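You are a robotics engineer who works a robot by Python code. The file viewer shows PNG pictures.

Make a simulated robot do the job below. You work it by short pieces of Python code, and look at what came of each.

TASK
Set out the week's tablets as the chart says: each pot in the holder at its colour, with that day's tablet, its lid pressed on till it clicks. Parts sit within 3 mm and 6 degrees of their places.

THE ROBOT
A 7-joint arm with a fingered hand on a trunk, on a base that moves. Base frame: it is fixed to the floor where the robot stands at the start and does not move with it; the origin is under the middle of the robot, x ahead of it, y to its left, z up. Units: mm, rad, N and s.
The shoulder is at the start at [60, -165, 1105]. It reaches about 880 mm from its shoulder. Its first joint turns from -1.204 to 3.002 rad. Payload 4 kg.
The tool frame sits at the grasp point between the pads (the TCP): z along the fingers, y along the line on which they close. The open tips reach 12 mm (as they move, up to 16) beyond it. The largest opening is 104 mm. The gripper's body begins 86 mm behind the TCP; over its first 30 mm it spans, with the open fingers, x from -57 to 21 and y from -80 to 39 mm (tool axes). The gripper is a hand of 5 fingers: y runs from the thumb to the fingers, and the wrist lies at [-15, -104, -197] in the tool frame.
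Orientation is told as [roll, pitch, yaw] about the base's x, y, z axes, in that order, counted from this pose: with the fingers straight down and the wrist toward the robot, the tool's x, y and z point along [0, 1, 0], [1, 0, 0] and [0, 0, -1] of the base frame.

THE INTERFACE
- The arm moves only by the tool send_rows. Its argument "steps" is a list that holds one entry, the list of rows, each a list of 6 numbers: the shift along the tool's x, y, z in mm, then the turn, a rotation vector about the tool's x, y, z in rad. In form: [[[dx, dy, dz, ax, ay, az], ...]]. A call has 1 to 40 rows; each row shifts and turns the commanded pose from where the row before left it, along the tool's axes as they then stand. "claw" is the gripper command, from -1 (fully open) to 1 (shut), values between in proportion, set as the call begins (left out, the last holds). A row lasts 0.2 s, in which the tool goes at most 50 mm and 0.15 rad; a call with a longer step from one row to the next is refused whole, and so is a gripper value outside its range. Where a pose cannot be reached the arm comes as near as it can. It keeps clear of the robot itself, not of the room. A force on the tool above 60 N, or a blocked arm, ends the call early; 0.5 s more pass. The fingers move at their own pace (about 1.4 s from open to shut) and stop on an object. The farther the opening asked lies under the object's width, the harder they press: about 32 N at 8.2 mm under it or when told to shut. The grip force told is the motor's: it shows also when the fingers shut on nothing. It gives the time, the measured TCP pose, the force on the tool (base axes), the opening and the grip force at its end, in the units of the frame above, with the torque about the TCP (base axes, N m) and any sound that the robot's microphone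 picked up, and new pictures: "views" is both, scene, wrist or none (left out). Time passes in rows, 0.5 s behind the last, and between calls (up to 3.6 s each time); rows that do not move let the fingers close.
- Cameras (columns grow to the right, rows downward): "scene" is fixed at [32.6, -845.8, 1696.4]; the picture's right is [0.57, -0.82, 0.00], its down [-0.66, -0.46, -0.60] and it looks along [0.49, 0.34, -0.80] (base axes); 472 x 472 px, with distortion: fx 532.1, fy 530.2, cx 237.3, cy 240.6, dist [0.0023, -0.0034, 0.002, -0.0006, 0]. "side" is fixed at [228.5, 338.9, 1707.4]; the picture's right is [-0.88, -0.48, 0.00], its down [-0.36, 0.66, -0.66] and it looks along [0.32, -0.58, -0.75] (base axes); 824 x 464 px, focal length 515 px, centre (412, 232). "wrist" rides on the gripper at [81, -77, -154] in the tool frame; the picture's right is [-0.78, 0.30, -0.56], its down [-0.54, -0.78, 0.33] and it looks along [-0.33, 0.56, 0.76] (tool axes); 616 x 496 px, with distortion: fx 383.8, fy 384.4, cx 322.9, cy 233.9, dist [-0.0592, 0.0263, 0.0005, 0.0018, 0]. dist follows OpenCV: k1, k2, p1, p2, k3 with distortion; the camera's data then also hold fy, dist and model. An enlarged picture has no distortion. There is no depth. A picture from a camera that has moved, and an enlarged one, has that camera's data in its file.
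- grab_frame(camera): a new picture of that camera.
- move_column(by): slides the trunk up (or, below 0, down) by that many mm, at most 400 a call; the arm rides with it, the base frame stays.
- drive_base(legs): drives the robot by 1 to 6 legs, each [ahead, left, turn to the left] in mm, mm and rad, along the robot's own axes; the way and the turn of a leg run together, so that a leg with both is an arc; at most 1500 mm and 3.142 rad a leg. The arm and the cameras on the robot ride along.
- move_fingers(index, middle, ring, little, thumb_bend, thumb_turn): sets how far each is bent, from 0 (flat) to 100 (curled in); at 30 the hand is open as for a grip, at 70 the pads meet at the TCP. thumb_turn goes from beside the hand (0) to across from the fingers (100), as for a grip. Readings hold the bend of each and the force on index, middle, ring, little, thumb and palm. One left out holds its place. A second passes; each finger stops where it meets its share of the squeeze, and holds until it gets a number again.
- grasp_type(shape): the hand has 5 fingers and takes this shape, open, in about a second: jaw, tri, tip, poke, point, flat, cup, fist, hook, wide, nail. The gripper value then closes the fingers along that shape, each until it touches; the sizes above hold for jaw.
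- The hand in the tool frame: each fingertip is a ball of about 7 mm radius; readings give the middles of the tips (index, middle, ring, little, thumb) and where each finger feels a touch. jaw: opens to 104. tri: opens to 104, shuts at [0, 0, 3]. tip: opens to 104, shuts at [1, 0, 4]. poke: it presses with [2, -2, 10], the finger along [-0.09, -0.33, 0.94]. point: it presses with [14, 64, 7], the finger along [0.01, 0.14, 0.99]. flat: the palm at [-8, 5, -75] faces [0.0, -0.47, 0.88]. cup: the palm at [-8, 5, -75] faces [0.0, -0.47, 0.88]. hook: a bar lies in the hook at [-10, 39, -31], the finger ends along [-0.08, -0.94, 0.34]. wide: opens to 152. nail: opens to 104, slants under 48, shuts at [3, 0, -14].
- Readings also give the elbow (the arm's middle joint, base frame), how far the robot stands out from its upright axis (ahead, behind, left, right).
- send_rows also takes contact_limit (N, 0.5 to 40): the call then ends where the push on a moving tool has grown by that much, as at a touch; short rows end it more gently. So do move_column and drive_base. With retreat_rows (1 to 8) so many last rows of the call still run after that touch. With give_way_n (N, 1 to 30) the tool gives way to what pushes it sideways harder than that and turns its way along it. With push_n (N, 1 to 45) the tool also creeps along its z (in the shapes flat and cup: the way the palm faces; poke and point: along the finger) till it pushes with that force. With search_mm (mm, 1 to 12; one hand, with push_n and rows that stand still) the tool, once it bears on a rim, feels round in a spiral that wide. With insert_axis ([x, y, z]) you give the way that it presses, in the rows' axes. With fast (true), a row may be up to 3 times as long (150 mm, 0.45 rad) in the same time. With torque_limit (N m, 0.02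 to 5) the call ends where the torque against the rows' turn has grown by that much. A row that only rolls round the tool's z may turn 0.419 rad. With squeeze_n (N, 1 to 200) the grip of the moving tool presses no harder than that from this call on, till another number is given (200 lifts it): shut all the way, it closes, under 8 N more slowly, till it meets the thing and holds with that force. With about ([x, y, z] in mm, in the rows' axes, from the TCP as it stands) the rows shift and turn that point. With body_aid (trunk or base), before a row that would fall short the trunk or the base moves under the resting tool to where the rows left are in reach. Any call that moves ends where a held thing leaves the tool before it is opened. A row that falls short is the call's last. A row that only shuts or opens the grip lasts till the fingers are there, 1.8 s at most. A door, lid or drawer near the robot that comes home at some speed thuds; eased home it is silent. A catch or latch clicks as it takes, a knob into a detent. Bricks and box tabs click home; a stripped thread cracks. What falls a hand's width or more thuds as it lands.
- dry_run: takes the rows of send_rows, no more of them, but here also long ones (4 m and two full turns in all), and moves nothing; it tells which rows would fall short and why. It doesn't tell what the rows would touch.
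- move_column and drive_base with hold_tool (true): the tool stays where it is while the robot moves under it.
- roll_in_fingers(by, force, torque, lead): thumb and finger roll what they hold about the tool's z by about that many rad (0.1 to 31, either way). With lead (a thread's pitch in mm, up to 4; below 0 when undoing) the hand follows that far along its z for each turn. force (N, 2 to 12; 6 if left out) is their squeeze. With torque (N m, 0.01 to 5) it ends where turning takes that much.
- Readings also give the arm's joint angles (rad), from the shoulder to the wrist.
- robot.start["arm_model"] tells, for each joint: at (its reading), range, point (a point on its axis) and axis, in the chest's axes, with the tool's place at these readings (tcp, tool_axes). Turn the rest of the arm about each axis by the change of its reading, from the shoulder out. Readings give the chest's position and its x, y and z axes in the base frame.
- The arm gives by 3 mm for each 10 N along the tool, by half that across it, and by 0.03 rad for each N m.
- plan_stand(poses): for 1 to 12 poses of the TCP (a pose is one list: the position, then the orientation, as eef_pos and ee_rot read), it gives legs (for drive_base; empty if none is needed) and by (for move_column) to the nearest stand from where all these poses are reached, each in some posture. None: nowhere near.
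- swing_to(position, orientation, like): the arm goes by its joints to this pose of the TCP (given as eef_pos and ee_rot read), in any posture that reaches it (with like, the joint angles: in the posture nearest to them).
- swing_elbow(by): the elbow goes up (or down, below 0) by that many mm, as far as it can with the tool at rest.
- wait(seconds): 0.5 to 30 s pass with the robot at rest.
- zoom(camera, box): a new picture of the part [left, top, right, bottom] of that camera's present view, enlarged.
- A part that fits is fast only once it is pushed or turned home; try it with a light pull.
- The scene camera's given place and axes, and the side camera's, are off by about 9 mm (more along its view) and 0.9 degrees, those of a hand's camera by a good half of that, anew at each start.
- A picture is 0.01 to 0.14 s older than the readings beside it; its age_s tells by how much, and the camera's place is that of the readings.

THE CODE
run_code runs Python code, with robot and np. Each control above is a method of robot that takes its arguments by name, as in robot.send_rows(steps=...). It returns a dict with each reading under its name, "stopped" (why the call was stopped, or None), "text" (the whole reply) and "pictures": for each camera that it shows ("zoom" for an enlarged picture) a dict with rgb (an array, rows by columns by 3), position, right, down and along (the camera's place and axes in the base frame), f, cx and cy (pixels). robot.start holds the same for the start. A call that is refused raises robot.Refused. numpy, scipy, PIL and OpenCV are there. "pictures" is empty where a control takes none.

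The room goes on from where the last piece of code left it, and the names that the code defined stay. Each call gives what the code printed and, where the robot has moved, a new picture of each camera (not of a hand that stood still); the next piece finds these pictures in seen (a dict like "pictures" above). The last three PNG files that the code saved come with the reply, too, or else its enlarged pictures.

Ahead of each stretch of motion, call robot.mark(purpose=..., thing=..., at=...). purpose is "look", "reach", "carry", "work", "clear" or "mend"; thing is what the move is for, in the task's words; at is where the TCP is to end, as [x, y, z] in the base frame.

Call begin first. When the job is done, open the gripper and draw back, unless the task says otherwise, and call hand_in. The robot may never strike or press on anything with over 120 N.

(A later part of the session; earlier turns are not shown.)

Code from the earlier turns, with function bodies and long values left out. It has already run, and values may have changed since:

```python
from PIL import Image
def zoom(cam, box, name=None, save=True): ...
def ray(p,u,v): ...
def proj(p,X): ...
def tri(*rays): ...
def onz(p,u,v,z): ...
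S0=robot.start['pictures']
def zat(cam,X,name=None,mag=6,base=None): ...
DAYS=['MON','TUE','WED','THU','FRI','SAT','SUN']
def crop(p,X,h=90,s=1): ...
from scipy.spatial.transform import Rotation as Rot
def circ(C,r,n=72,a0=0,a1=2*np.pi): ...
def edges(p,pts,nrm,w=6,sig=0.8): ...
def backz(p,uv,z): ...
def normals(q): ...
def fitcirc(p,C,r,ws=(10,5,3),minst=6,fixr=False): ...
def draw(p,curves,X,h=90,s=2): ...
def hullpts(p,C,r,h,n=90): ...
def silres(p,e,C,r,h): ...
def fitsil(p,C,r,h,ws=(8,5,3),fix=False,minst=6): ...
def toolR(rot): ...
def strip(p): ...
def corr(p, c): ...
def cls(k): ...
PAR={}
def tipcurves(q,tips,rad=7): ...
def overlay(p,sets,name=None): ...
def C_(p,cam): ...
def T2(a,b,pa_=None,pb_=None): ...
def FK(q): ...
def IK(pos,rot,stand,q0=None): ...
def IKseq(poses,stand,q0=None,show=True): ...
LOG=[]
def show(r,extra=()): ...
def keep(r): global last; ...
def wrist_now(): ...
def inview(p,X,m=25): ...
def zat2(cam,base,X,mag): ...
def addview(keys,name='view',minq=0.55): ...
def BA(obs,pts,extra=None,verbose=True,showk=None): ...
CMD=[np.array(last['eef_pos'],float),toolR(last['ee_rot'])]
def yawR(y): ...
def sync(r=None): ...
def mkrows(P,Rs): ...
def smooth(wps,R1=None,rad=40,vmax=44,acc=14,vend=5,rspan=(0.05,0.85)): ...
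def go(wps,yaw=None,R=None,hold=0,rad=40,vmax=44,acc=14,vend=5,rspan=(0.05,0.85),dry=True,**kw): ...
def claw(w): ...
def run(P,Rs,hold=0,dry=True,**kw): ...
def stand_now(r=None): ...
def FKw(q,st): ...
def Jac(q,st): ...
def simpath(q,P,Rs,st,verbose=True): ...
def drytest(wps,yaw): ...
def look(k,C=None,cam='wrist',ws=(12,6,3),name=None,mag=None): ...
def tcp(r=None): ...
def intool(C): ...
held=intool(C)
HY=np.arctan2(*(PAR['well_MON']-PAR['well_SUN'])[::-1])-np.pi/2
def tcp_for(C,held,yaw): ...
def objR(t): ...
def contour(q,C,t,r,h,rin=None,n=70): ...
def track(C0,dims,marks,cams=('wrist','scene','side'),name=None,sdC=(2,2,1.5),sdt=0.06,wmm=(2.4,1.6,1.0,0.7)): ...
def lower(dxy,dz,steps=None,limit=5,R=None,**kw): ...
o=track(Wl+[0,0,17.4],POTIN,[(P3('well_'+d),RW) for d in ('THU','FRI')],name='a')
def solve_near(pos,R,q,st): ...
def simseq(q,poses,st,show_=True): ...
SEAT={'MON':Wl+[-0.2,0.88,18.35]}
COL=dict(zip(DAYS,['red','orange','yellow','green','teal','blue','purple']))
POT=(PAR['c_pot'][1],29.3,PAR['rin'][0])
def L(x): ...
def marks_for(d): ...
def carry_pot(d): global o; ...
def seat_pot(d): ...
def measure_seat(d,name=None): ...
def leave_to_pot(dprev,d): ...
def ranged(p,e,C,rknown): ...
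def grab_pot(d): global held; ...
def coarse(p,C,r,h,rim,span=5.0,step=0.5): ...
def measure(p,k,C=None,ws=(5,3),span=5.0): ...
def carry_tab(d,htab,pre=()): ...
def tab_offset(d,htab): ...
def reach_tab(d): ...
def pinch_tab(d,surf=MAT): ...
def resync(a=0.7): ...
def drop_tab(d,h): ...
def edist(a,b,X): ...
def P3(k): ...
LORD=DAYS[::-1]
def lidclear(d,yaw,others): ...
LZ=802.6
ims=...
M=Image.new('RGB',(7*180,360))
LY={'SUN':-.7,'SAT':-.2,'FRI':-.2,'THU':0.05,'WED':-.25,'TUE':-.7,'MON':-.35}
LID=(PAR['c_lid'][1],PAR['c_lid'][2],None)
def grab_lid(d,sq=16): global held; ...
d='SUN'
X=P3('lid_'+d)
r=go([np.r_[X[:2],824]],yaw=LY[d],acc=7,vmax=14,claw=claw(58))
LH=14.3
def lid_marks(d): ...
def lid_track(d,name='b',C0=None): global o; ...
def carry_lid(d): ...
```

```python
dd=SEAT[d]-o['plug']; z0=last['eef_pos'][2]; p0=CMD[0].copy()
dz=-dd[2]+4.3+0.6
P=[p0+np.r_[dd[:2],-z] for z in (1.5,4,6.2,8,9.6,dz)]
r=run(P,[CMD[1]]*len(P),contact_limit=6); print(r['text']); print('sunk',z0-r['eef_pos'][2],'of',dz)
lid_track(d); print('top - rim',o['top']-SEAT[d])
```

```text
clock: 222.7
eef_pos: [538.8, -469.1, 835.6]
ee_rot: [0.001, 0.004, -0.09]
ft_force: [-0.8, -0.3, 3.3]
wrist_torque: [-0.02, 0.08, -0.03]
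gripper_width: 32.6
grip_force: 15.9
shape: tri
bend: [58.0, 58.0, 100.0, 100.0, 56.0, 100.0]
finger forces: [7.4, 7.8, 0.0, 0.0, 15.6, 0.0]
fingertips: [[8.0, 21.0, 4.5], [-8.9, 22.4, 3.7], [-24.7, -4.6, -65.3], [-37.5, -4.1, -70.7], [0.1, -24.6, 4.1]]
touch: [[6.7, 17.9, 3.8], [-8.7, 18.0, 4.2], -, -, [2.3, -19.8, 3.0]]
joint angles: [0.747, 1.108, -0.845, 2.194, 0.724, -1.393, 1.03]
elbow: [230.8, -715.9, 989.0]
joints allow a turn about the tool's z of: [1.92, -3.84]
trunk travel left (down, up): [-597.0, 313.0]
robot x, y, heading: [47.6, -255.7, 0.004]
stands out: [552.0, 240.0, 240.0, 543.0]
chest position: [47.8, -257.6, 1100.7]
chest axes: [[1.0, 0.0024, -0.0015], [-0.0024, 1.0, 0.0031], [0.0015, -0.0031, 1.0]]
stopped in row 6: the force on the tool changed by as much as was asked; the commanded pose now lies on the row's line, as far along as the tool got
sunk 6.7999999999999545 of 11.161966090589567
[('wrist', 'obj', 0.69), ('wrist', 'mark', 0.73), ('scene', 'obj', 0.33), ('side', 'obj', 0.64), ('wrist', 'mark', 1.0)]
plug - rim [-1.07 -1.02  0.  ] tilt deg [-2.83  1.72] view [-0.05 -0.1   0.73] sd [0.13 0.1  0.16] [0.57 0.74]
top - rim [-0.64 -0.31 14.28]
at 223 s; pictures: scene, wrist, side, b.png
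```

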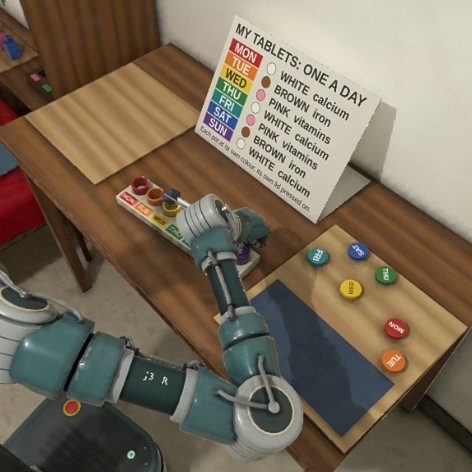

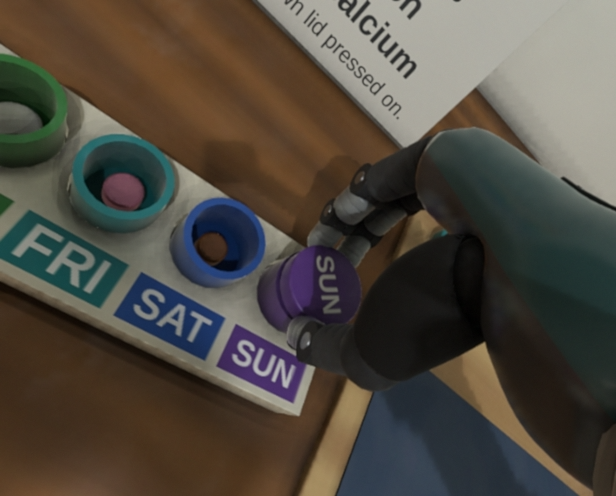

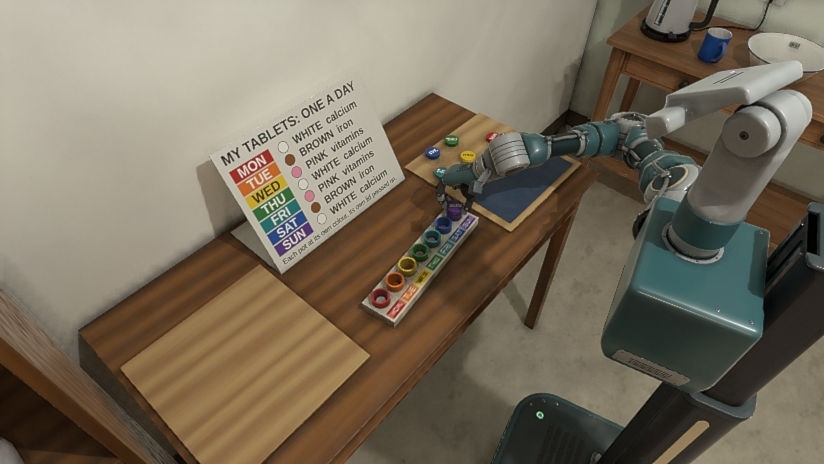

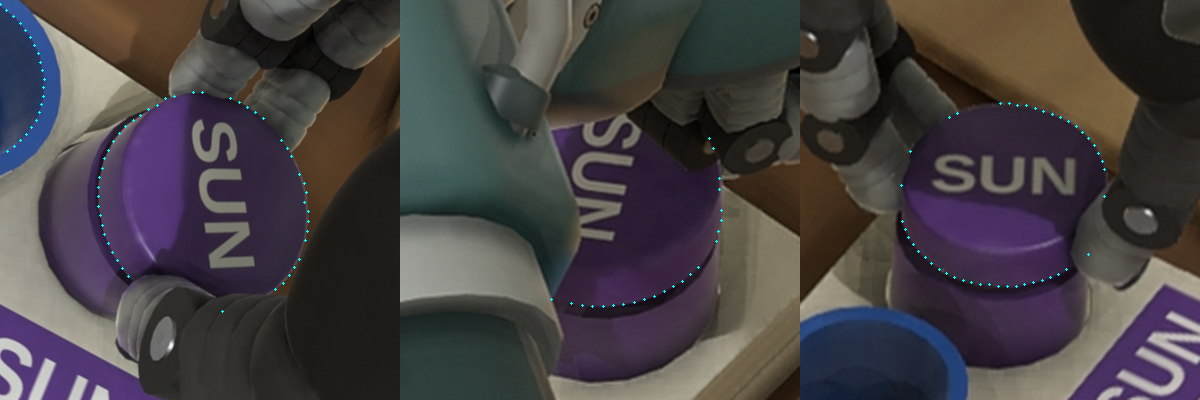

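```python
z0=last['eef_pos'][2]; p0=CMD[0].copy(); dxy=np.array([0.9,0.75])
P=[p0+np.r_[dxy*a,z] for a,z in ((0.6,1.0),(1,0.8),(1,-0.7),(1,-2.2),(1,-3.6),(1,-4.8))]
r=run(P,[CMD[1]]*len(P),contact_limit=6); print(r['text']); print('sunk',z0-r['eef_pos'][2])
lid_track(d); print('top - rim',o['top']-SEAT[d])
```

```text
clock: 224.3
eef_pos: [540.2, -468.7, 831.0]
ee_rot: [0.001, 0.003, -0.09]
ft_force: [-0.1, -0.6, 2.2]
wrist_torque: [-0.02, -0.01, 0.01]
gripper_width: 31.5
grip_force: 16.3
shape: tri
bend: [58.0, 58.0, 100.0, 100.0, 57.0, 100.0]
finger forces: [7.6, 7.8, 0.0, 0.0, 14.8, 0.0]
fingertips: [[8.0, 21.0, 4.5], [-8.9, 22.4, 3.7], [-24.8, -4.3, -65.1], [-37.5, -4.1, -70.7], [0.1, -24.6, 4.1]]
touch: [[6.8, 17.5, 4.2], [-8.3, 18.4, 3.9], -, -, [0.1, -20.6, 3.9]]
joint angles: [0.74, 1.105, -0.85, 2.19, 0.712, -1.386, 1.033]
elbow: [230.2, -713.4, 986.1]
joints allow a turn about the tool's z of: [1.92, -3.84]
trunk travel left (down, up): [-597.0, 313.0]
robot x, y, heading: [47.6, -255.7, 0.004]
stands out: [552.0, 240.0, 240.0, 542.0]
chest position: [47.8, -257.7, 1100.8]
chest axes: [[1.0, 0.0023, -0.0015], [-0.0023, 1.0, 0.0031], [0.0015, -0.0031, 1.0]]
sunk 4.600000000000023
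[('wrist', 'obj', 0.49), ('wrist', 'mark', 0.77), ('scene', 'obj', 0.19), ('side', 'obj', 0.46), ('wrist', 'mark', 1.0)]
plug - rim [-0.32 -0.14 -3.99] tilt deg [-0.46 -1.05] view [ 0.42 -0.68  0.92] sd [0.16 0.15 0.22] [0.71 1.  ]
top - rim [-0.58 -0.02 10.31]
at 224 s; pictures: scene, wrist, side, b.png
```

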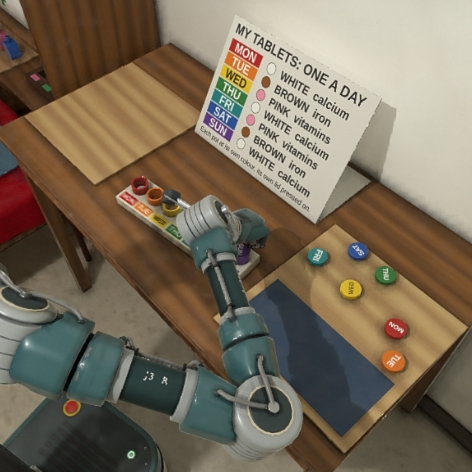

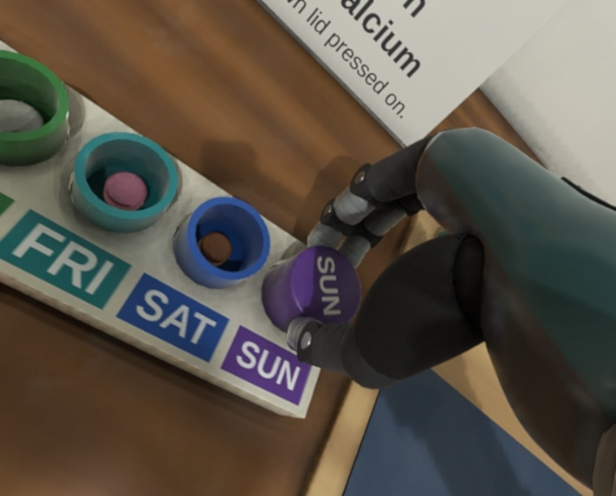

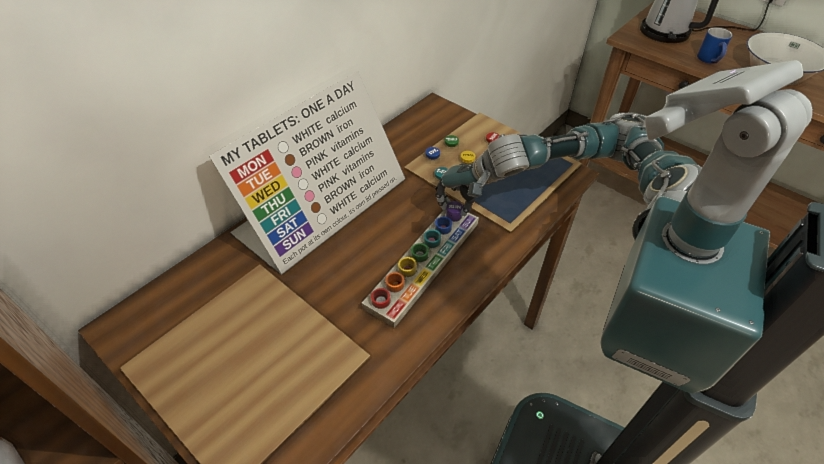

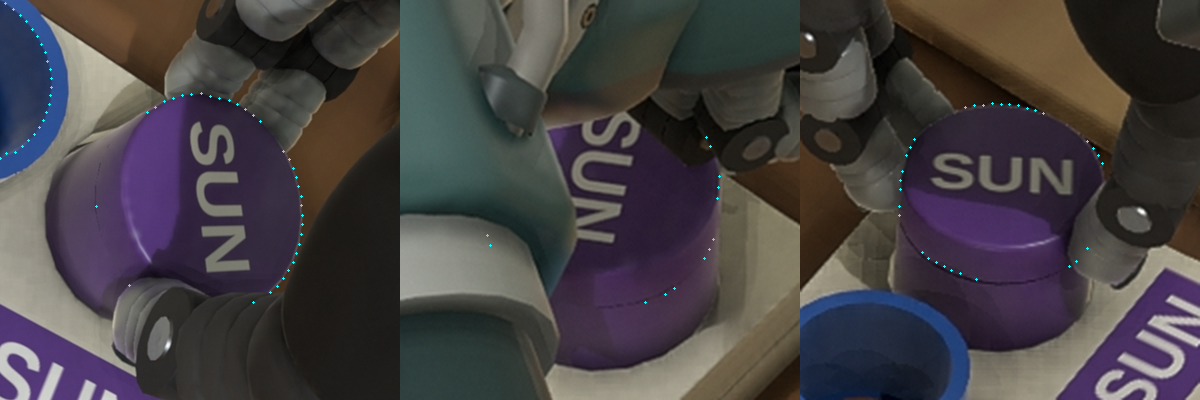

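```python
robot.mark(purpose='work',thing='purple lid (SUN)',at=L(CMD[0]))
r=keep(robot.send_rows(steps=[[[0]*6]*5],push_n=20)); print(r['text']); print([k for k in r if k not in LOG[-2]])
lid_track(d); print('top - rim',o['top']-SEAT[d])
```

```text
clock: 225.5
eef_pos: [541.4, -468.3, 828.4]
ee_rot: [0.001, -0.007, -0.091]
ft_force: [-1.1, -1.3, 19.3]
mean force: [-1.03, -0.94, 13.68]
wrist_torque: [0.05, 0.13, -0.03]
gripper_width: 32.1
grip_force: 16.3
shape: tri
bend: [59.0, 59.0, 100.0, 100.0, 57.0, 100.0]
finger forces: [8.6, 9.4, 0.0, 0.0, 18.8, 0.0]
fingertips: [[8.0, 21.0, 4.5], [-9.5, 21.8, 2.3], [-24.8, -4.3, -65.1], [-37.5, -4.1, -70.7], [-0.6, -24.5, 3.2]]
touch: [[6.7, 17.4, 3.8], [-8.8, 17.9, 4.0], -, -, [0.4, -21.3, 4.8]]
joint angles: [0.728, 1.103, -0.852, 2.183, 0.695, -1.368, 1.037]
elbow: [229.7, -716.3, 985.0]
joints allow a turn about the tool's z of: [1.92, -3.84]
trunk travel left (down, up): [-597.0, 313.0]
robot x, y, heading: [47.6, -255.8, 0.004]
stands out: [553.0, 240.0, 240.0, 541.0]
chest position: [45.7, -256.8, 1100.7]
chest axes: [[1.0, 0.0023, 0.0004], [-0.0023, 1.0, 0.0025], [-0.0004, -0.0025, 1.0]]
heard: snap
['mean force', 'heard', 'pictures']
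[('wrist', 'obj', 0.51), ('wrist', 'mark', 0.82), ('scene', 'obj', 0.11), ('side', 'obj', 0.4), ('wrist', 'mark', 1.0)]
plug - rim [-0.02  0.15 -4.85] tilt deg [-0.92  0.05] view [ 0.32 -0.65  0.15] sd [0.18 0.21 0.27] [1.04 1.13]
top - rim [-0.01  0.38  9.45]
at 226 s; pictures: scene, wrist, side, b.png
```

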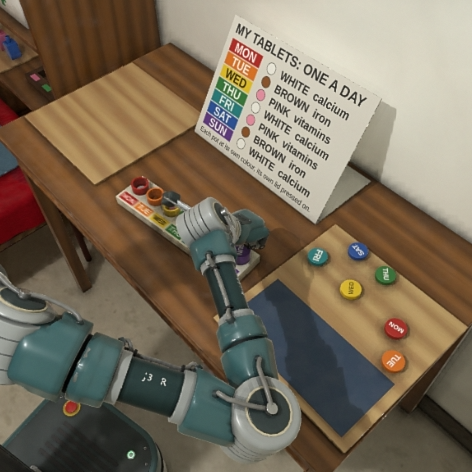

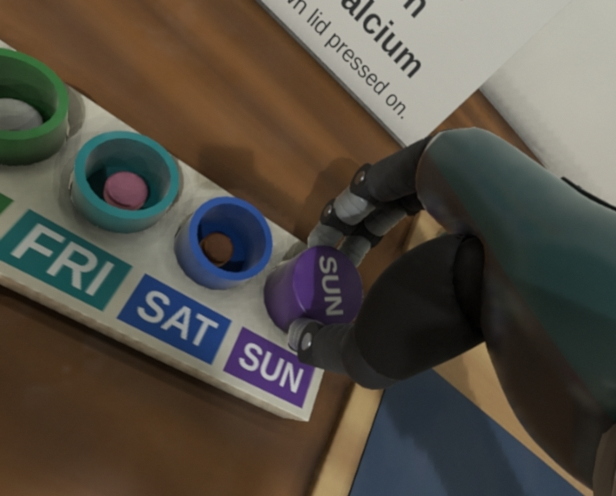

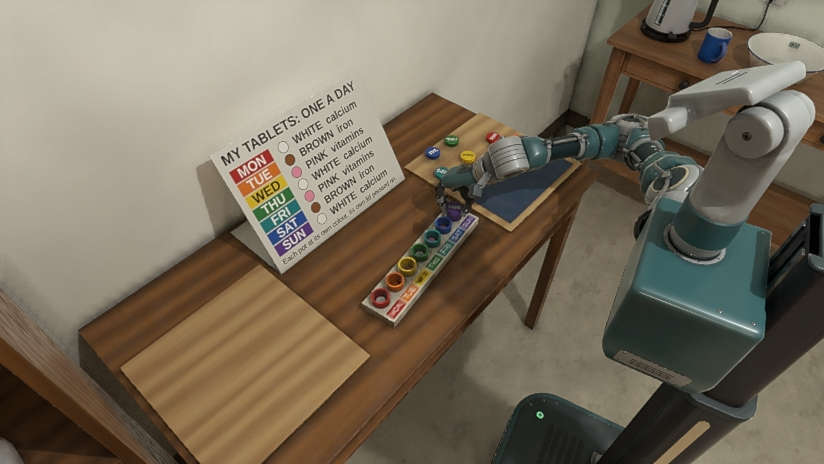

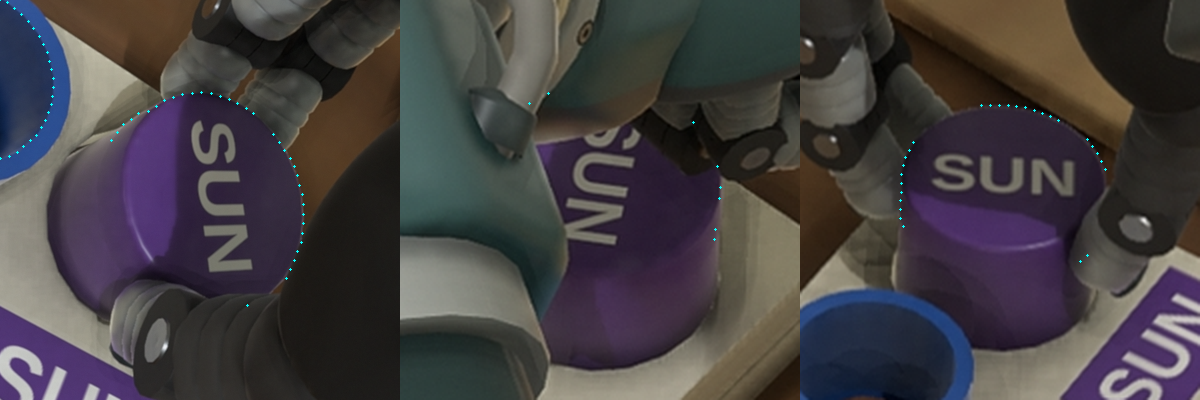

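```python
def leave_lid(dprev,d):
    robot.mark(purpose='clear',thing='%s lid (%s)'%(COL[dprev],dprev),at=L(np.r_[CMD[0][:2],862]))
    F=max(last['ft_force'][2],0); up=0.3*F
    r=keep(robot.send_rows(steps=[[[0,0,-up*0.6,0,0,0],[0,0,-up*0.4,0,0,0],[0]*6]],claw=claw(58))); show(r,['finger forces','heard'])
    CMD[0]=np.array(r['eef_pos'],float)
    if r['gripper_width']<48: raise RuntimeError('not open')
    if d is None: return
    X=P3('lid_'+d)
    robot.mark(purpose='reach',thing='%s lid (%s)'%(COL[d],d),at=L(np.r_[X[:2],LZ]))
    r=go([np.r_[CMD[0][:2],868],np.r_[X[:2],858],np.r_[X[:2],823]],yaw=LY[d],rad=[20,28],rspan=(.12,.8))
leave_lid('SUN','SAT'); d='SAT'
for x in DAYS[:6]: measure_seat(x)
grab_lid(d); carry_lid(d)
```

```text
t 226.6 pos [539.2, -468.5, 823.8] rot [0.0, 0.005, -0.087] F [0.7, 0.7, -0.2] w 50.5 gf 0.1 stopped None
   finger forces [0.1, 0.1, 0.0, 0.0, 0.0, 0.0]
   heard None
t 229.2 pos [695.3, -661.6, 823.2] rot [0.001, 0.0, -0.202] F [-0.3, 0.1, -0.1] w 58.2 gf 0.1 stopped None
   err [ 0.78 -0.71  0.2 ] rows 11
MON seat [-0.26  0.89 18.38] [0.0, 0.0] [('scene', np.float64(0.99)), ('side', np.float64(0.99))]
TUE seat [-0.69 -0.27 18.34] [0.0, 0.0] [('scene', np.float64(1.0)), ('side', np.float64(1.0))]
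WED seat [ 0.85 -0.29 18.2 ] [0.0, 0.0] [('scene', np.float64(1.0)), ('side', np.float64(1.0))]
THU seat [ 0.43  0.29 18.21] [0.0, 0.0] [('scene', np.float64(0.88)), ('side', np.float64(0.94))]
FRI seat [-0.72 -0.77 18.12] [0.0, 0.0] [('scene', np.float64(0.97)), ('side', np.float64(1.0))]
SAT seat [-0.16 -0.86 18.16] [0.0, 0.0] [('scene', np.float64(1.0)), ('side', np.float64(1.0))]
hover: lid [-1.24  0.43  0.  ] 0.93
t 230.5 pos [692.4, -660.8, 802.3] rot [0.001, -0.002, -0.202] F [-0.5, 0.3, 0.1] w 58.2 gf 0.1 stopped None
   err [-0.89 -0.89 -0.18] rows 4
t 232.0 pos [693.2, -660.6, 802.4] rot [0.001, -0.002, -0.202] F [0.1, 0.2, -0.3] w 35.2 gf 9.3 stopped None
   finger forces [1.7, 1.4, 0.0, 0.0, 3.1, 0.1]
   touch [[7.5, 18.0, 3.8], [-6.8, 17.3, 3.6], None, None, [0.0, -21.0, 4.7]]
held [-0.12 -0.47 -0.84] [0.46 0.41] [('wrist', 'obj', 0.6), ('scene', 'obj', 0.36), ('side', 'obj', 0.67)]
t 234.6 pos [547.3, -419.9, 843.0] rot [0.0, -0.003, -0.101] F [0.0, 0.2, 0.2] w 31.9 gf 16.4 stopped None
   err [2.12 0.14 1.27] rows 11
[7.8, 6.5, 0.1, 0.1, 14.1, 0.1] [269.0, -679.9, 958.8]
[('wrist', 'obj', 0.74), ('wrist', 'mark', 0.65), ('scene', 'obj', 0.33), ('side', 'obj', 0.63), ('wrist', 'mark', 0.97)]
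plug - rim [2.5  1.62 7.1 ] tilt deg [-2.27  1.49] view [ 0.43  0.36 -0.93] sd [0.13 0.1  0.15] [0.59 0.65]
at 235 s; pictures: scene, wrist, side, a.png, b.png
```

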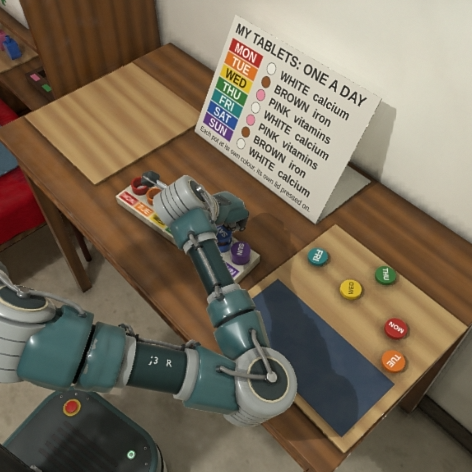

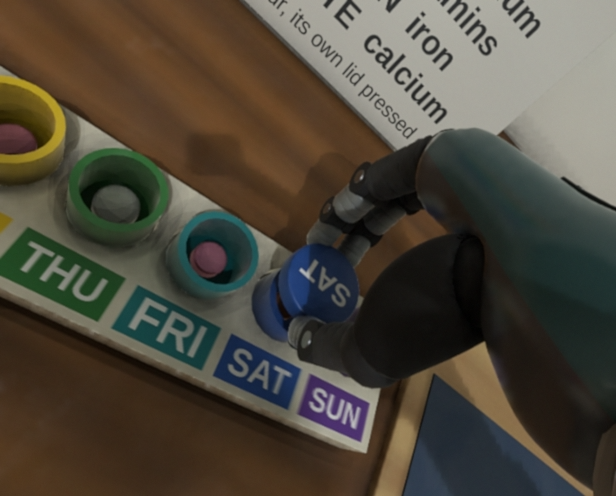

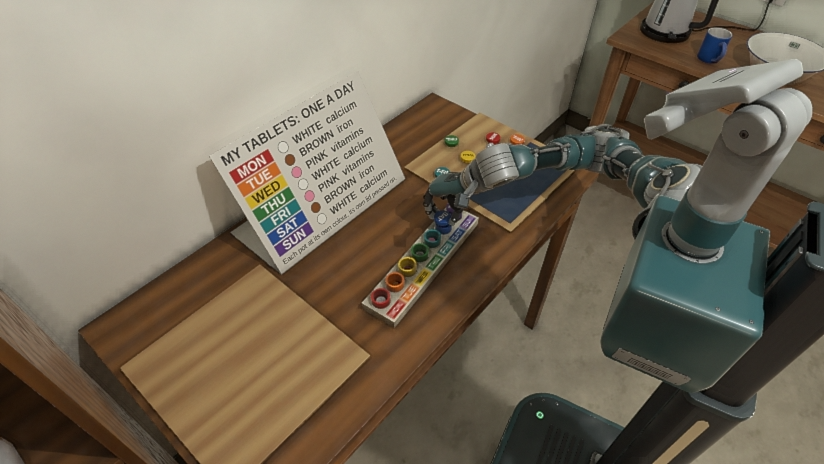

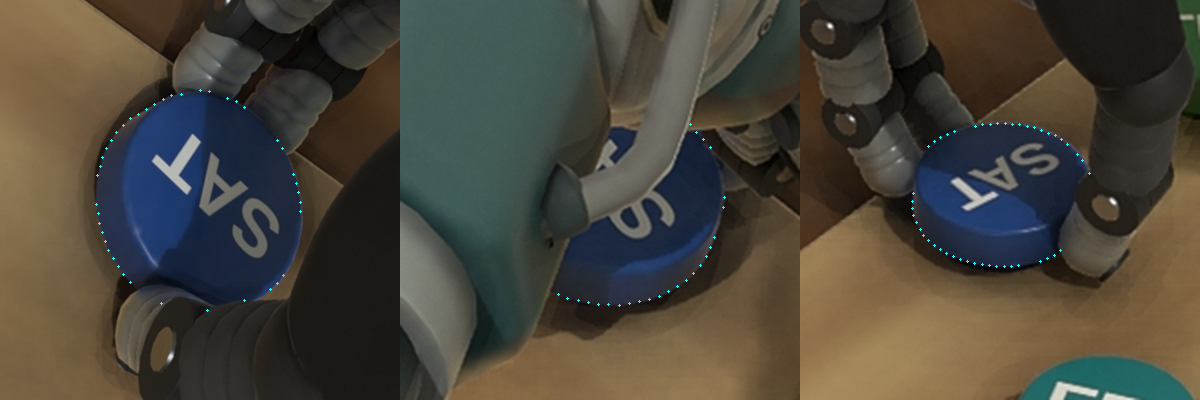

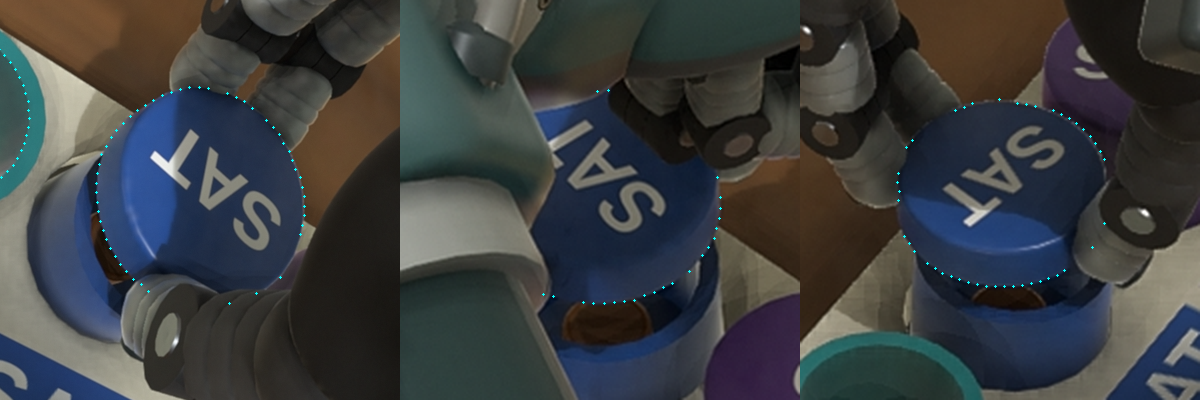

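```python
def lid_align(d,gap=1.6):
    dd=SEAT[d]+[0,0,gap]-o['plug']; t=np.r_[o['tilt'],0]; n=np.linalg.norm(t)
    t=t*(max(n-0.01,0)/n)
    Rc=Rot.from_rotvec(-t).as_matrix(); p_,_=tcp(); arm=p_-o['plug']
    p1=CMD[0]+dd+(Rc@arm-arm); p0=CMD[0].copy(); R1=Rc@CMD[1]
    r=run([np.r_[p1[:2],p0[2]+0.4*(p1[2]-p0[2])],p1],[R1,R1]); show(r)
    lid_track(d,C0=SEAT[d]+[0,0,gap+LH])
def lid_in(d):
    dd=SEAT[d]-o['plug']; z0=last['eef_pos'][2]; p0=CMD[0].copy(); dz=-dd[2]+4.0+0.8
    zs=[0.3]+list(np.linspace(0.3,dz,int(np.ceil(dz/1.7))+1)[1:])
    r=run([p0+np.r_[dd[:2],-z] for z in zs],[CMD[1]]*len(zs),contact_limit=6); show(r,['heard'])
    sunk=z0-r['eef_pos'][2]; print('sunk',round(sunk,1),'of',round(dz,1))
    lid_track(d,C0=o['top']+np.r_[dd[:2],-min(sunk,dz-0.8)]); h=(o['top']-SEAT[d])[2]; print('top - rim',o['top']-SEAT[d]); return h
def lid_press(d):
    robot.mark(purpose='work',thing='%s lid (%s)'%(COL[d],d),at=L(CMD[0]-[0,0,1]))
    r=keep(robot.send_rows(steps=[[[0]*6]*5],push_n=20)); show(r,['heard','mean force','finger forces'])
    if 'snap' not in str(r.get('heard')) and 'click' not in str(r.get('heard')): raise RuntimeError('no click')
def leave_lid(dprev,d):
    robot.mark(purpose='clear',thing='%s lid (%s)'%(COL[dprev],dprev),at=L(np.r_[CMD[0][:2],862]))
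    F=max(last['ft_force'][2],0); up=0.45*F
    r=keep(robot.send_rows(steps=[[[0,0,-up,0,0,0]]])); show(r,['heard'])
    r=keep(robot.send_rows(steps=[[[0]*6]],claw=claw(58))); show(r,['finger forces','heard'])
    CMD[0]=np.array(r['eef_pos'],float)
    if r['gripper_width']<48: raise RuntimeError('not open')
    if d is None: return
    X=P3('lid_'+d)
    robot.mark(purpose='reach',thing='%s lid (%s)'%(COL[d],d),at=L(np.r_[X[:2],LZ]))
    r=go([np.r_[CMD[0][:2],868],np.r_[X[:2],858],np.r_[X[:2],823]],yaw=LY[d],rad=[20,28],rspan=(.12,.8))
lid_align(d); h=lid_in(d)
```

```text
t 235.4 pos [543.9, -422.2, 836.8] rot [0.033, -0.021, -0.104] F [0.9, 0.9, -0.1] w 31.7 gf 16.4 stopped None
[('wrist', 'obj', 0.73), ('wrist', 'mark', 0.73), ('scene', 'obj', 0.31), ('side', 'obj', 0.71), ('wrist', 'mark', 0.95)]
plug - rim [-0.16 -0.53  0.86] tilt deg [-0.04  0.28] view [-0.39  0.17  0.09] sd [0.13 0.1  0.16] [0.57 0.67]
t 236.8 pos [544.1, -421.2, 831.8] rot [0.035, -0.022, -0.103] F [-0.6, 0.0, 2.5] w 31.6 gf 16.0 stopped None
   heard None
sunk 5.0 of 5.7
[('wrist', 'obj', 0.49), ('wrist', 'mark', 0.77), ('scene', 'obj', 0.1), ('side', 'obj', 0.61), ('wrist', 'mark', 0.98)]
plug - rim [-0.34  0.11 -3.27] tilt deg [0.49 0.92] view [-0.14 -0.3   0.  ] sd [0.15 0.17 0.22] [0.58 0.81]
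top - rim [-0.11 -0.01 11.03]
at 237 s; pictures: scene, wrist, side, b.png
```

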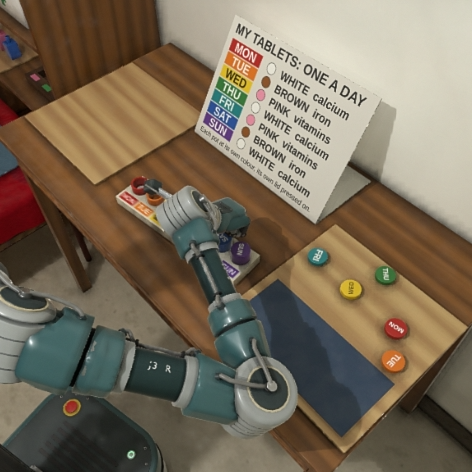

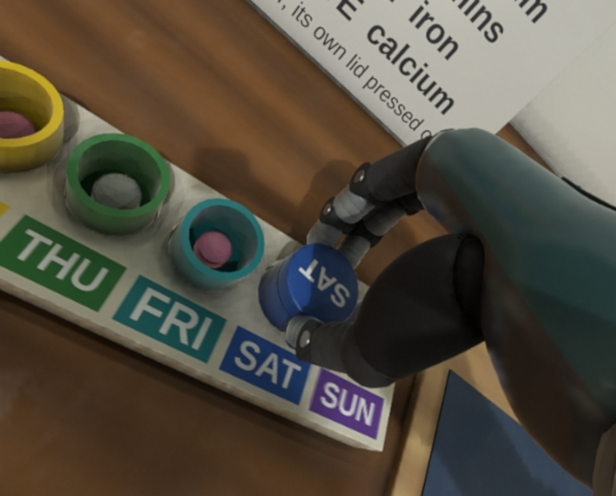

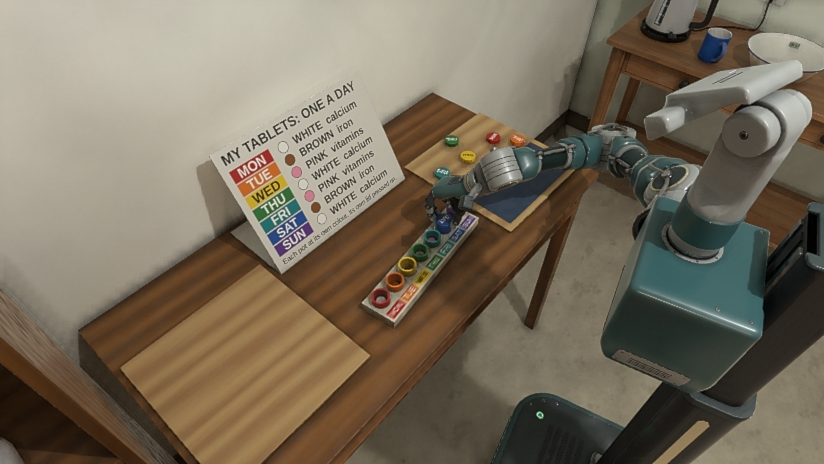

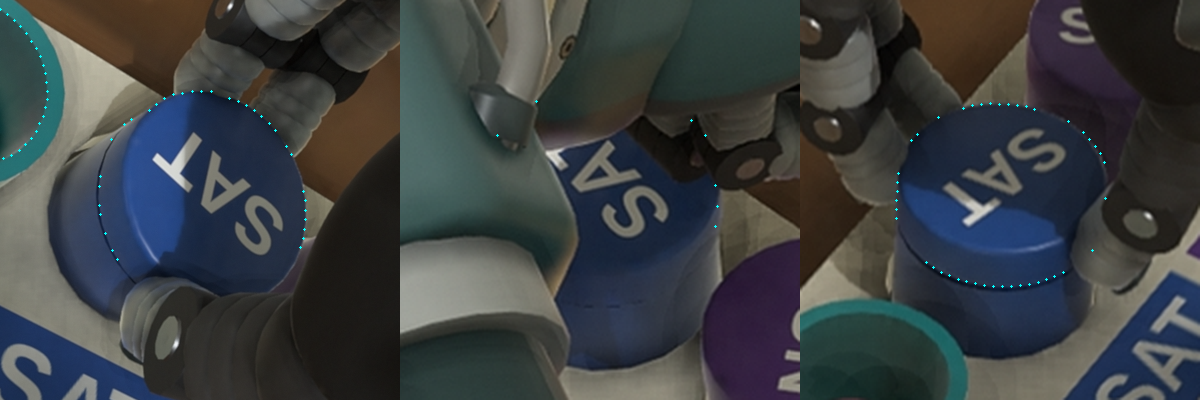

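```python
def grab_lid(d,sq=16):
    global held
    k='lid_'+d; X=P3(k)
    C,ql,im,_=look(k); print('hover: lid',C-X,round(ql,2))
    if ql<0.55 or np.linalg.norm(C-X)>4: im.save('a.png'); raise RuntimeError('lid not where expected')
    p,R=tcp(); dxy=(C-p)[:2]-(R@np.array([0,-0.8,0]))[:2]
    T=np.r_[CMD[0][:2]+dxy,LZ-0.3+0.6*(CMD[0][2]-p[2])]
    r=go([T+[0,0,11],T],rad=6,acc=6,vend=2.5)
    r=run([],[],hold=1,dry=False,claw=1,squeeze_n=sq); show(r,['finger forces'])
    if r['finger forces'][4]<8: r=run([],[],hold=1,dry=False); show(r,['finger forces'])
    p,R=tcp(); o=track(np.r_[C[:2],X[2]],LID,[],name='a',sdC=(2,2,.6),sdt=0.03); held=intool(o['top']); print('held',held,np.degrees(o['tilt']),o['info'])
    if not(26<r['gripper_width']<37): raise RuntimeError('grip unclear')
lid_press('SAT'); leave_lid('SAT','FRI'); d='FRI'
for x in DAYS[2:5]: measure_seat(x)
grab_lid(d); carry_lid(d)
```

```text
t 238.1 pos [545.7, -420.4, 829.2] rot [0.037, -0.028, -0.103] F [-2.0, -0.6, 18.1] w 34.0 gf 16.4 stopped None
   heard snap
   mean force [-1.53, -0.18, 13.82]
   finger forces [8.8, 8.2, 0.0, 0.0, 19.2, 0.0]
t 238.5 pos [545.0, -420.7, 828.2] rot [0.034, -0.023, -0.103] F [-0.9, -0.1, 5.2] w 33.4 gf 16.4 stopped None
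   heard None
t 240.7 pos [544.5, -419.1, 830.1] rot [0.033, -0.022, -0.102] F [0.7, 0.3, -0.4] w 56.6 gf 0.0 stopped None
   finger forces [0.0, 0.0, 0.0, 0.0, 0.1, 0.1]
   heard None
t 242.9 pos [632.5, -602.3, 819.9] rot [0.005, -0.004, -0.201] F [0.4, -0.6, -0.6] w 56.6 gf 0.0 stopped None
   err [-2.46 -3.63 -3.1 ] rows 9
WED seat [ 0.87 -0.3  18.2 ] [0.0, 0.0] [('scene', np.float64(1.0)), ('side', np.float64(1.0))]
THU seat [ 0.43  0.28 18.21] [0.0, 0.0] [('scene', np.float64(0.9)), ('side', np.float64(0.94))]
FRI seat [-0.73 -0.77 18.12] [0.0, 0.0] [('scene', np.float64(0.99)), ('side', np.float64(1.0))]
hover: lid [-1.06  0.08  0.  ] 0.9
t 244.2 pos [635.9, -598.3, 801.1] rot [0.005, -0.002, -0.201] F [0.7, -0.6, -0.5] w 56.6 gf 0.1 stopped None
   err [-1.23 -3.17 -3.06] rows 4
t 246.1 pos [635.7, -598.4, 801.2] rot [0.005, -0.002, -0.201] F [-0.2, 0.1, 0.1] w 34.4 gf 11.2 stopped None
   finger forces [4.4, 4.9, 0.1, 0.0, 8.9, 0.1]
held [-0.5  -0.63 -2.07] [ 0.58 -0.13] [('wrist', 'obj', 0.74), ('scene', 'obj', 0.29), ('side', 'obj', 0.74)]
t 248.9 pos [548.0, -368.8, 838.5] rot [-0.005, 0.001, -0.102] F [-0.2, 0.3, -0.1] w 32.6 gf 16.5 stopped None
   err [-1.59  1.13 -1.95] rows 11
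[6.9, 7.7, 0.0, 0.0, 14.3, 0.0] [305.9, -647.6, 943.9]
[('wrist', 'obj', 0.67), ('wrist', 'mark', 0.72), ('scene', 'obj', 0.41), ('side', 'obj', 0.54), ('wrist', 'mark', 1.0)]
plug - rim [ 0.27 -0.19  4.19] tilt deg [-0.24  0.42] view [-0.17  0.11 -0.12] sd [0.14 0.1  0.14] [0.51 0.64]
at 249 s; pictures: scene, wrist, side, a.png, b.png
```

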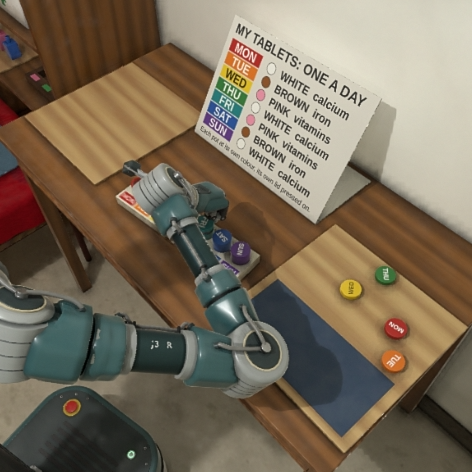

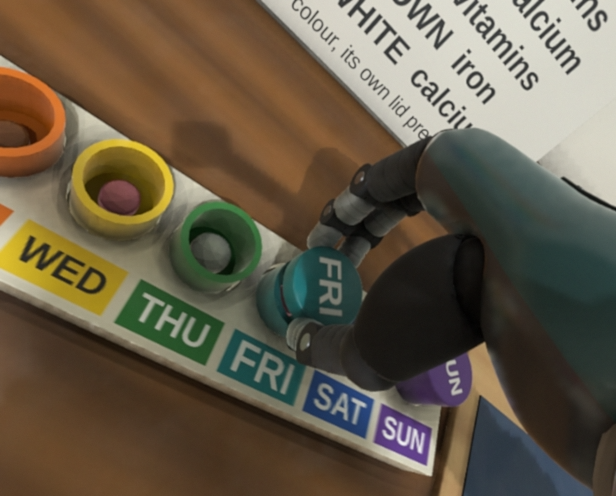

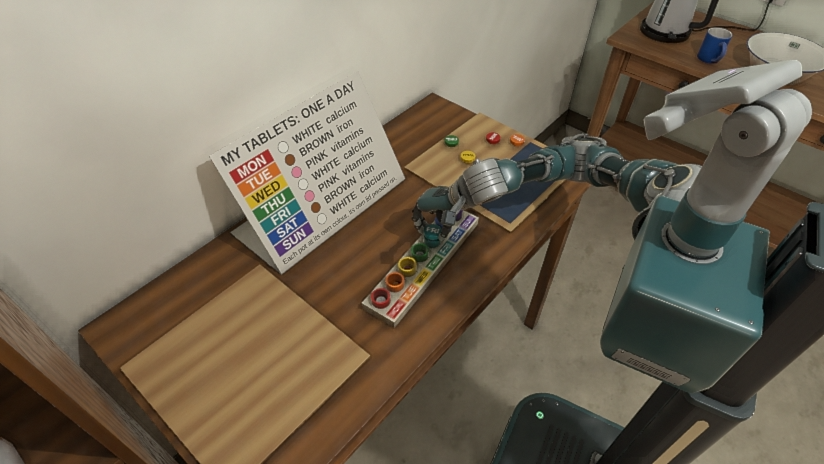

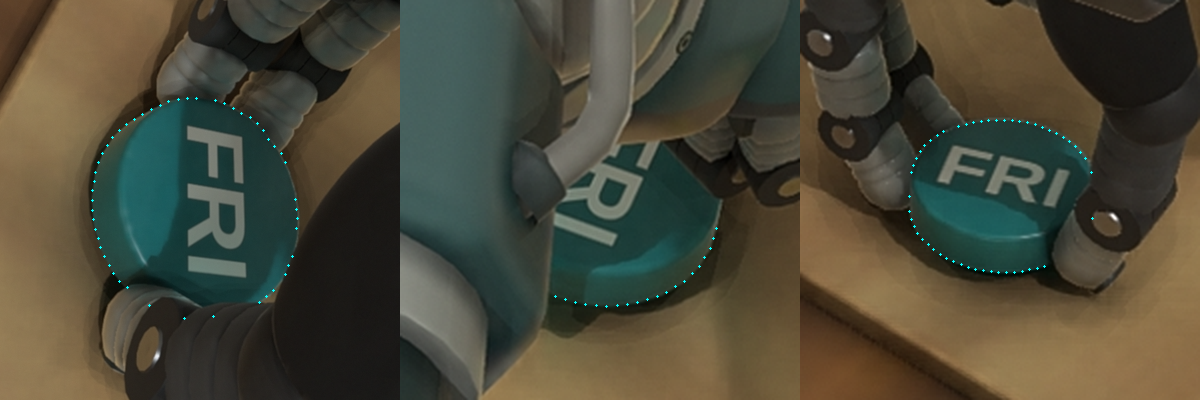

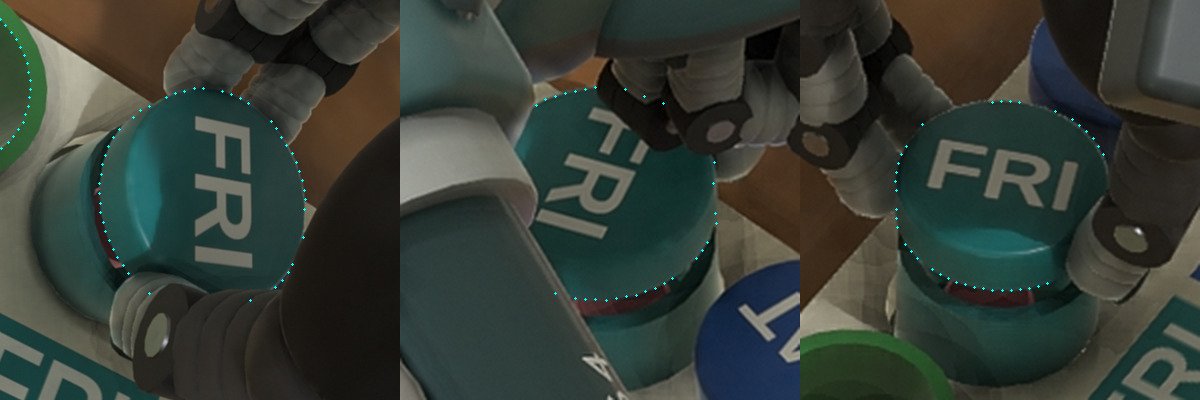

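```python
h=lid_in(d)
seq=[]
for x in ('THU','WED','TUE','MON'): seq+=[('lid'+x,P3('lid_'+x),LY[x]),('pot'+x,SEAT[x]+[0,0,8],HY)]
q=simseq(np.array(last['joint angles']),seq,stand_now())
```

```text
t 250.7 pos [549.0, -369.0, 829.8] rot [-0.005, 0.001, -0.102] F [-0.2, -0.5, 0.9] w 32.5 gf 15.9 stopped None
   heard None
sunk 8.7 of 9.0
[('wrist', 'obj', 0.59), ('wrist', 'mark', 0.78), ('scene', 'obj', 0.24), ('side', 'obj', 0.64), ('wrist', 'mark', 1.0)]
plug - rim [ 0.02 -0.37 -3.72] tilt deg [0.03 1.11] view [-0.57 -0.03  1.92] sd [0.14 0.12 0.16] [0.53 0.69]
top - rim [ 0.3  -0.37 10.58]
lidTHU [ 0.88  1.08 -0.79  1.13  1.33 -0.94 -0.16] mar 0.35 4 dq 0.13 elb [ 251. -711. 1004.] err 0.0
potTHU [ 0.89  0.64 -1.03  2.11  0.51 -1.7   1.19] mar 0.31 6 dq 0.12 elb [ 334. -607.  932.] err 0.0
lidWED [ 0.69  1.31 -0.81  1.63  1.   -0.93  0.64] mar 0.31 6 dq 0.06 elb [ 185. -742. 1033.] err 0.0
potWED [ 0.92  0.5  -1.08  2.03  0.46 -1.76  1.23] mar 0.25 6 dq 0.06 elb [ 359. -563.  924.] err 0.0
lidTUE [ 0.5   1.62 -0.85  1.62  1.01 -0.79  1.05] mar 0.25 6 dq 0.07 elb [ 120. -757. 1110.] err 0.0
potTUE [ 0.95  0.35 -1.12  1.94  0.41 -1.8   1.26] mar 0.21 6 dq 0.07 elb [ 379. -517.  921.] err 0.0
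lidMON [ 0.62  1.43 -0.79  1.44  1.21 -0.79  0.45] mar 0.21 6 dq 0.09 elb [ 157. -751. 1060.] err 0.0
potMON [ 0.98  0.21 -1.15  1.82  0.38 -1.81  1.28] mar 0.19 6 dq 0.09 elb [ 393. -469.  922.] err 0.0
at 251 s; pictures: scene, wrist, side, b.png
```

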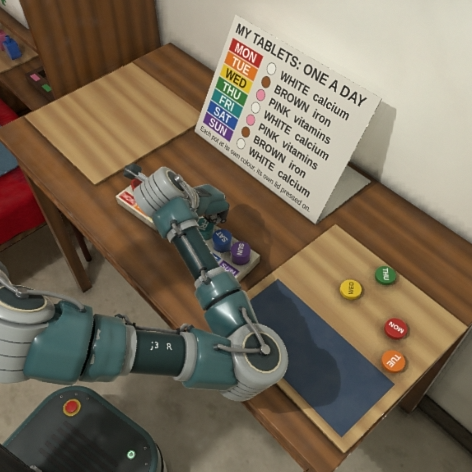

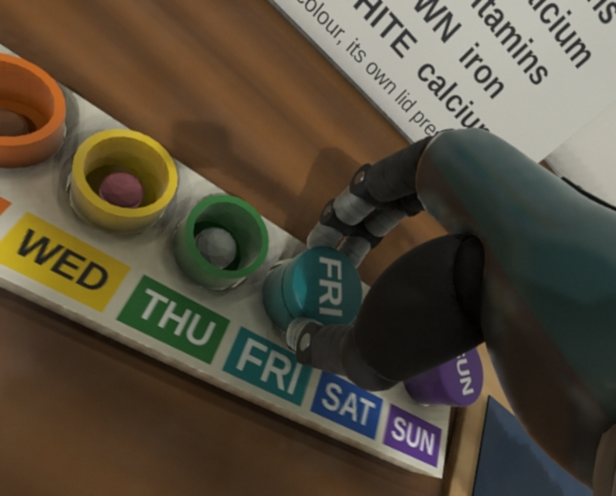

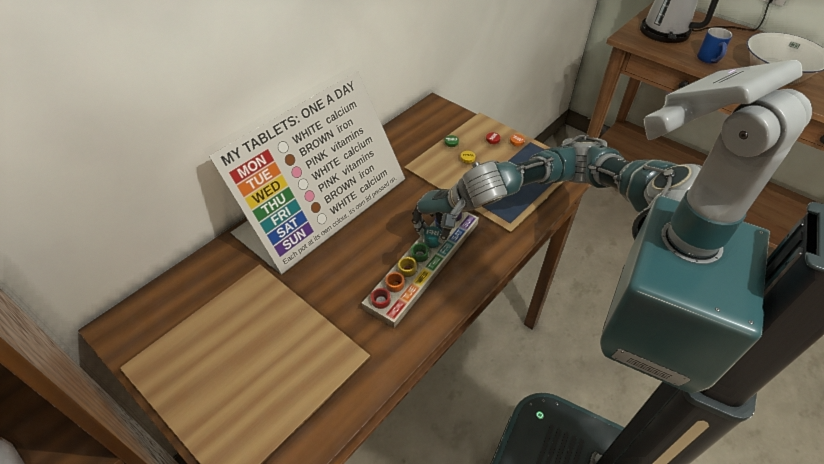

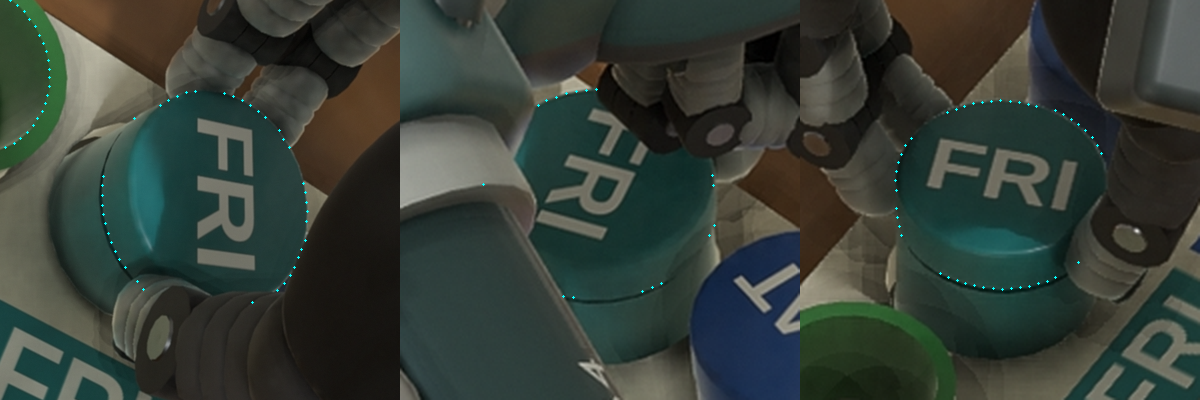

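```python
lid_press('FRI'); leave_lid('FRI','THU'); d='THU'; resync(0.5)
for x in DAYS[1:4]: measure_seat(x)
grab_lid(d); carry_lid(d)
```

```text
t 252.0 pos [550.8, -369.4, 826.6] rot [0.001, -0.011, -0.102] F [-0.9, 0.9, 20.4] w 32.5 gf 15.7 stopped None
   heard snap
   mean force [-1.25, 0.58, 13.63]
   finger forces [7.9, 9.0, 0.1, 0.0, 19.1, 0.0]
t 252.5 pos [549.8, -369.1, 827.8] rot [0.002, 0.0, -0.102] F [0.0, -0.1, 6.4] w 32.2 gf 16.1 stopped None
   heard None
t 254.6 pos [548.0, -368.3, 827.6] rot [0.001, 0.002, -0.102] F [1.4, 0.3, 0.1] w 58.4 gf 0.0 stopped None
   finger forces [0.0, 0.0, 0.0, 0.0, 0.0, 0.0]
   heard None
t 257.8 pos [672.8, -736.9, 820.0] rot [0.007, -0.001, 0.048] F [-0.8, 0.0, -0.9] w 58.4 gf 0.1 stopped None
   err [ 0.75 -2.76 -3.  ] rows 14
TUE seat [-0.66 -0.29 18.33] [0.0, 0.0] [('scene', np.float64(1.0)), ('side', np.float64(1.0))]
WED seat [ 0.87 -0.32 18.21] [0.0, 0.0] [('scene', np.float64(1.0)), ('side', np.float64(1.0))]
THU seat [ 0.42  0.26 18.23] [0.0, 0.0] [('scene', np.float64(0.9)), ('side', np.float64(0.94))]
hover: lid [-1.16  0.97  0.  ] 0.7
t 258.8 pos [671.0, -732.5, 803.4] rot [0.007, -0.001, 0.048] F [0.1, 0.5, -0.6] w 58.4 gf 0.1 stopped None
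   err [-0.32 -0.75  0.2 ] rows 4
t 260.3 pos [670.9, -732.7, 803.7] rot [0.007, -0.001, 0.048] F [-0.1, -0.2, -1.0] w 34.2 gf 15.9 stopped None
   finger forces [5.1, 5.0, 0.0, 0.1, 10.0, 0.0]
held [-1.56 -0.42  0.33] [-0.01 -0.62] [('wrist', 'obj', 0.63), ('scene', 'obj', 0.01), ('side', 'obj', 0.69)]
t 263.7 pos [558.6, -318.4, 841.3] rot [0.003, -0.003, -0.103] F [0.3, -0.3, 0.3] w 32.5 gf 15.9 stopped None
   err [ 3.06 -0.05 -1.67] rows 15
[7.0, 7.1, 0.0, 0.0, 14.0, 0.0] [338.6, -602.4, 940.7]
[('wrist', 'obj', 0.69), ('wrist', 'mark', 0.68), ('scene', 'obj', 0.33), ('side', 'obj', 0.56), ('wrist', 'mark', 1.0)]
plug - rim [2.59 0.22 5.79] tilt deg [0.6  0.47] view [0.55 0.86 0.33] sd [0.16 0.1  0.15] [0.49 0.69]
at 264 s; pictures: scene, wrist, side, a.png, b.png
```

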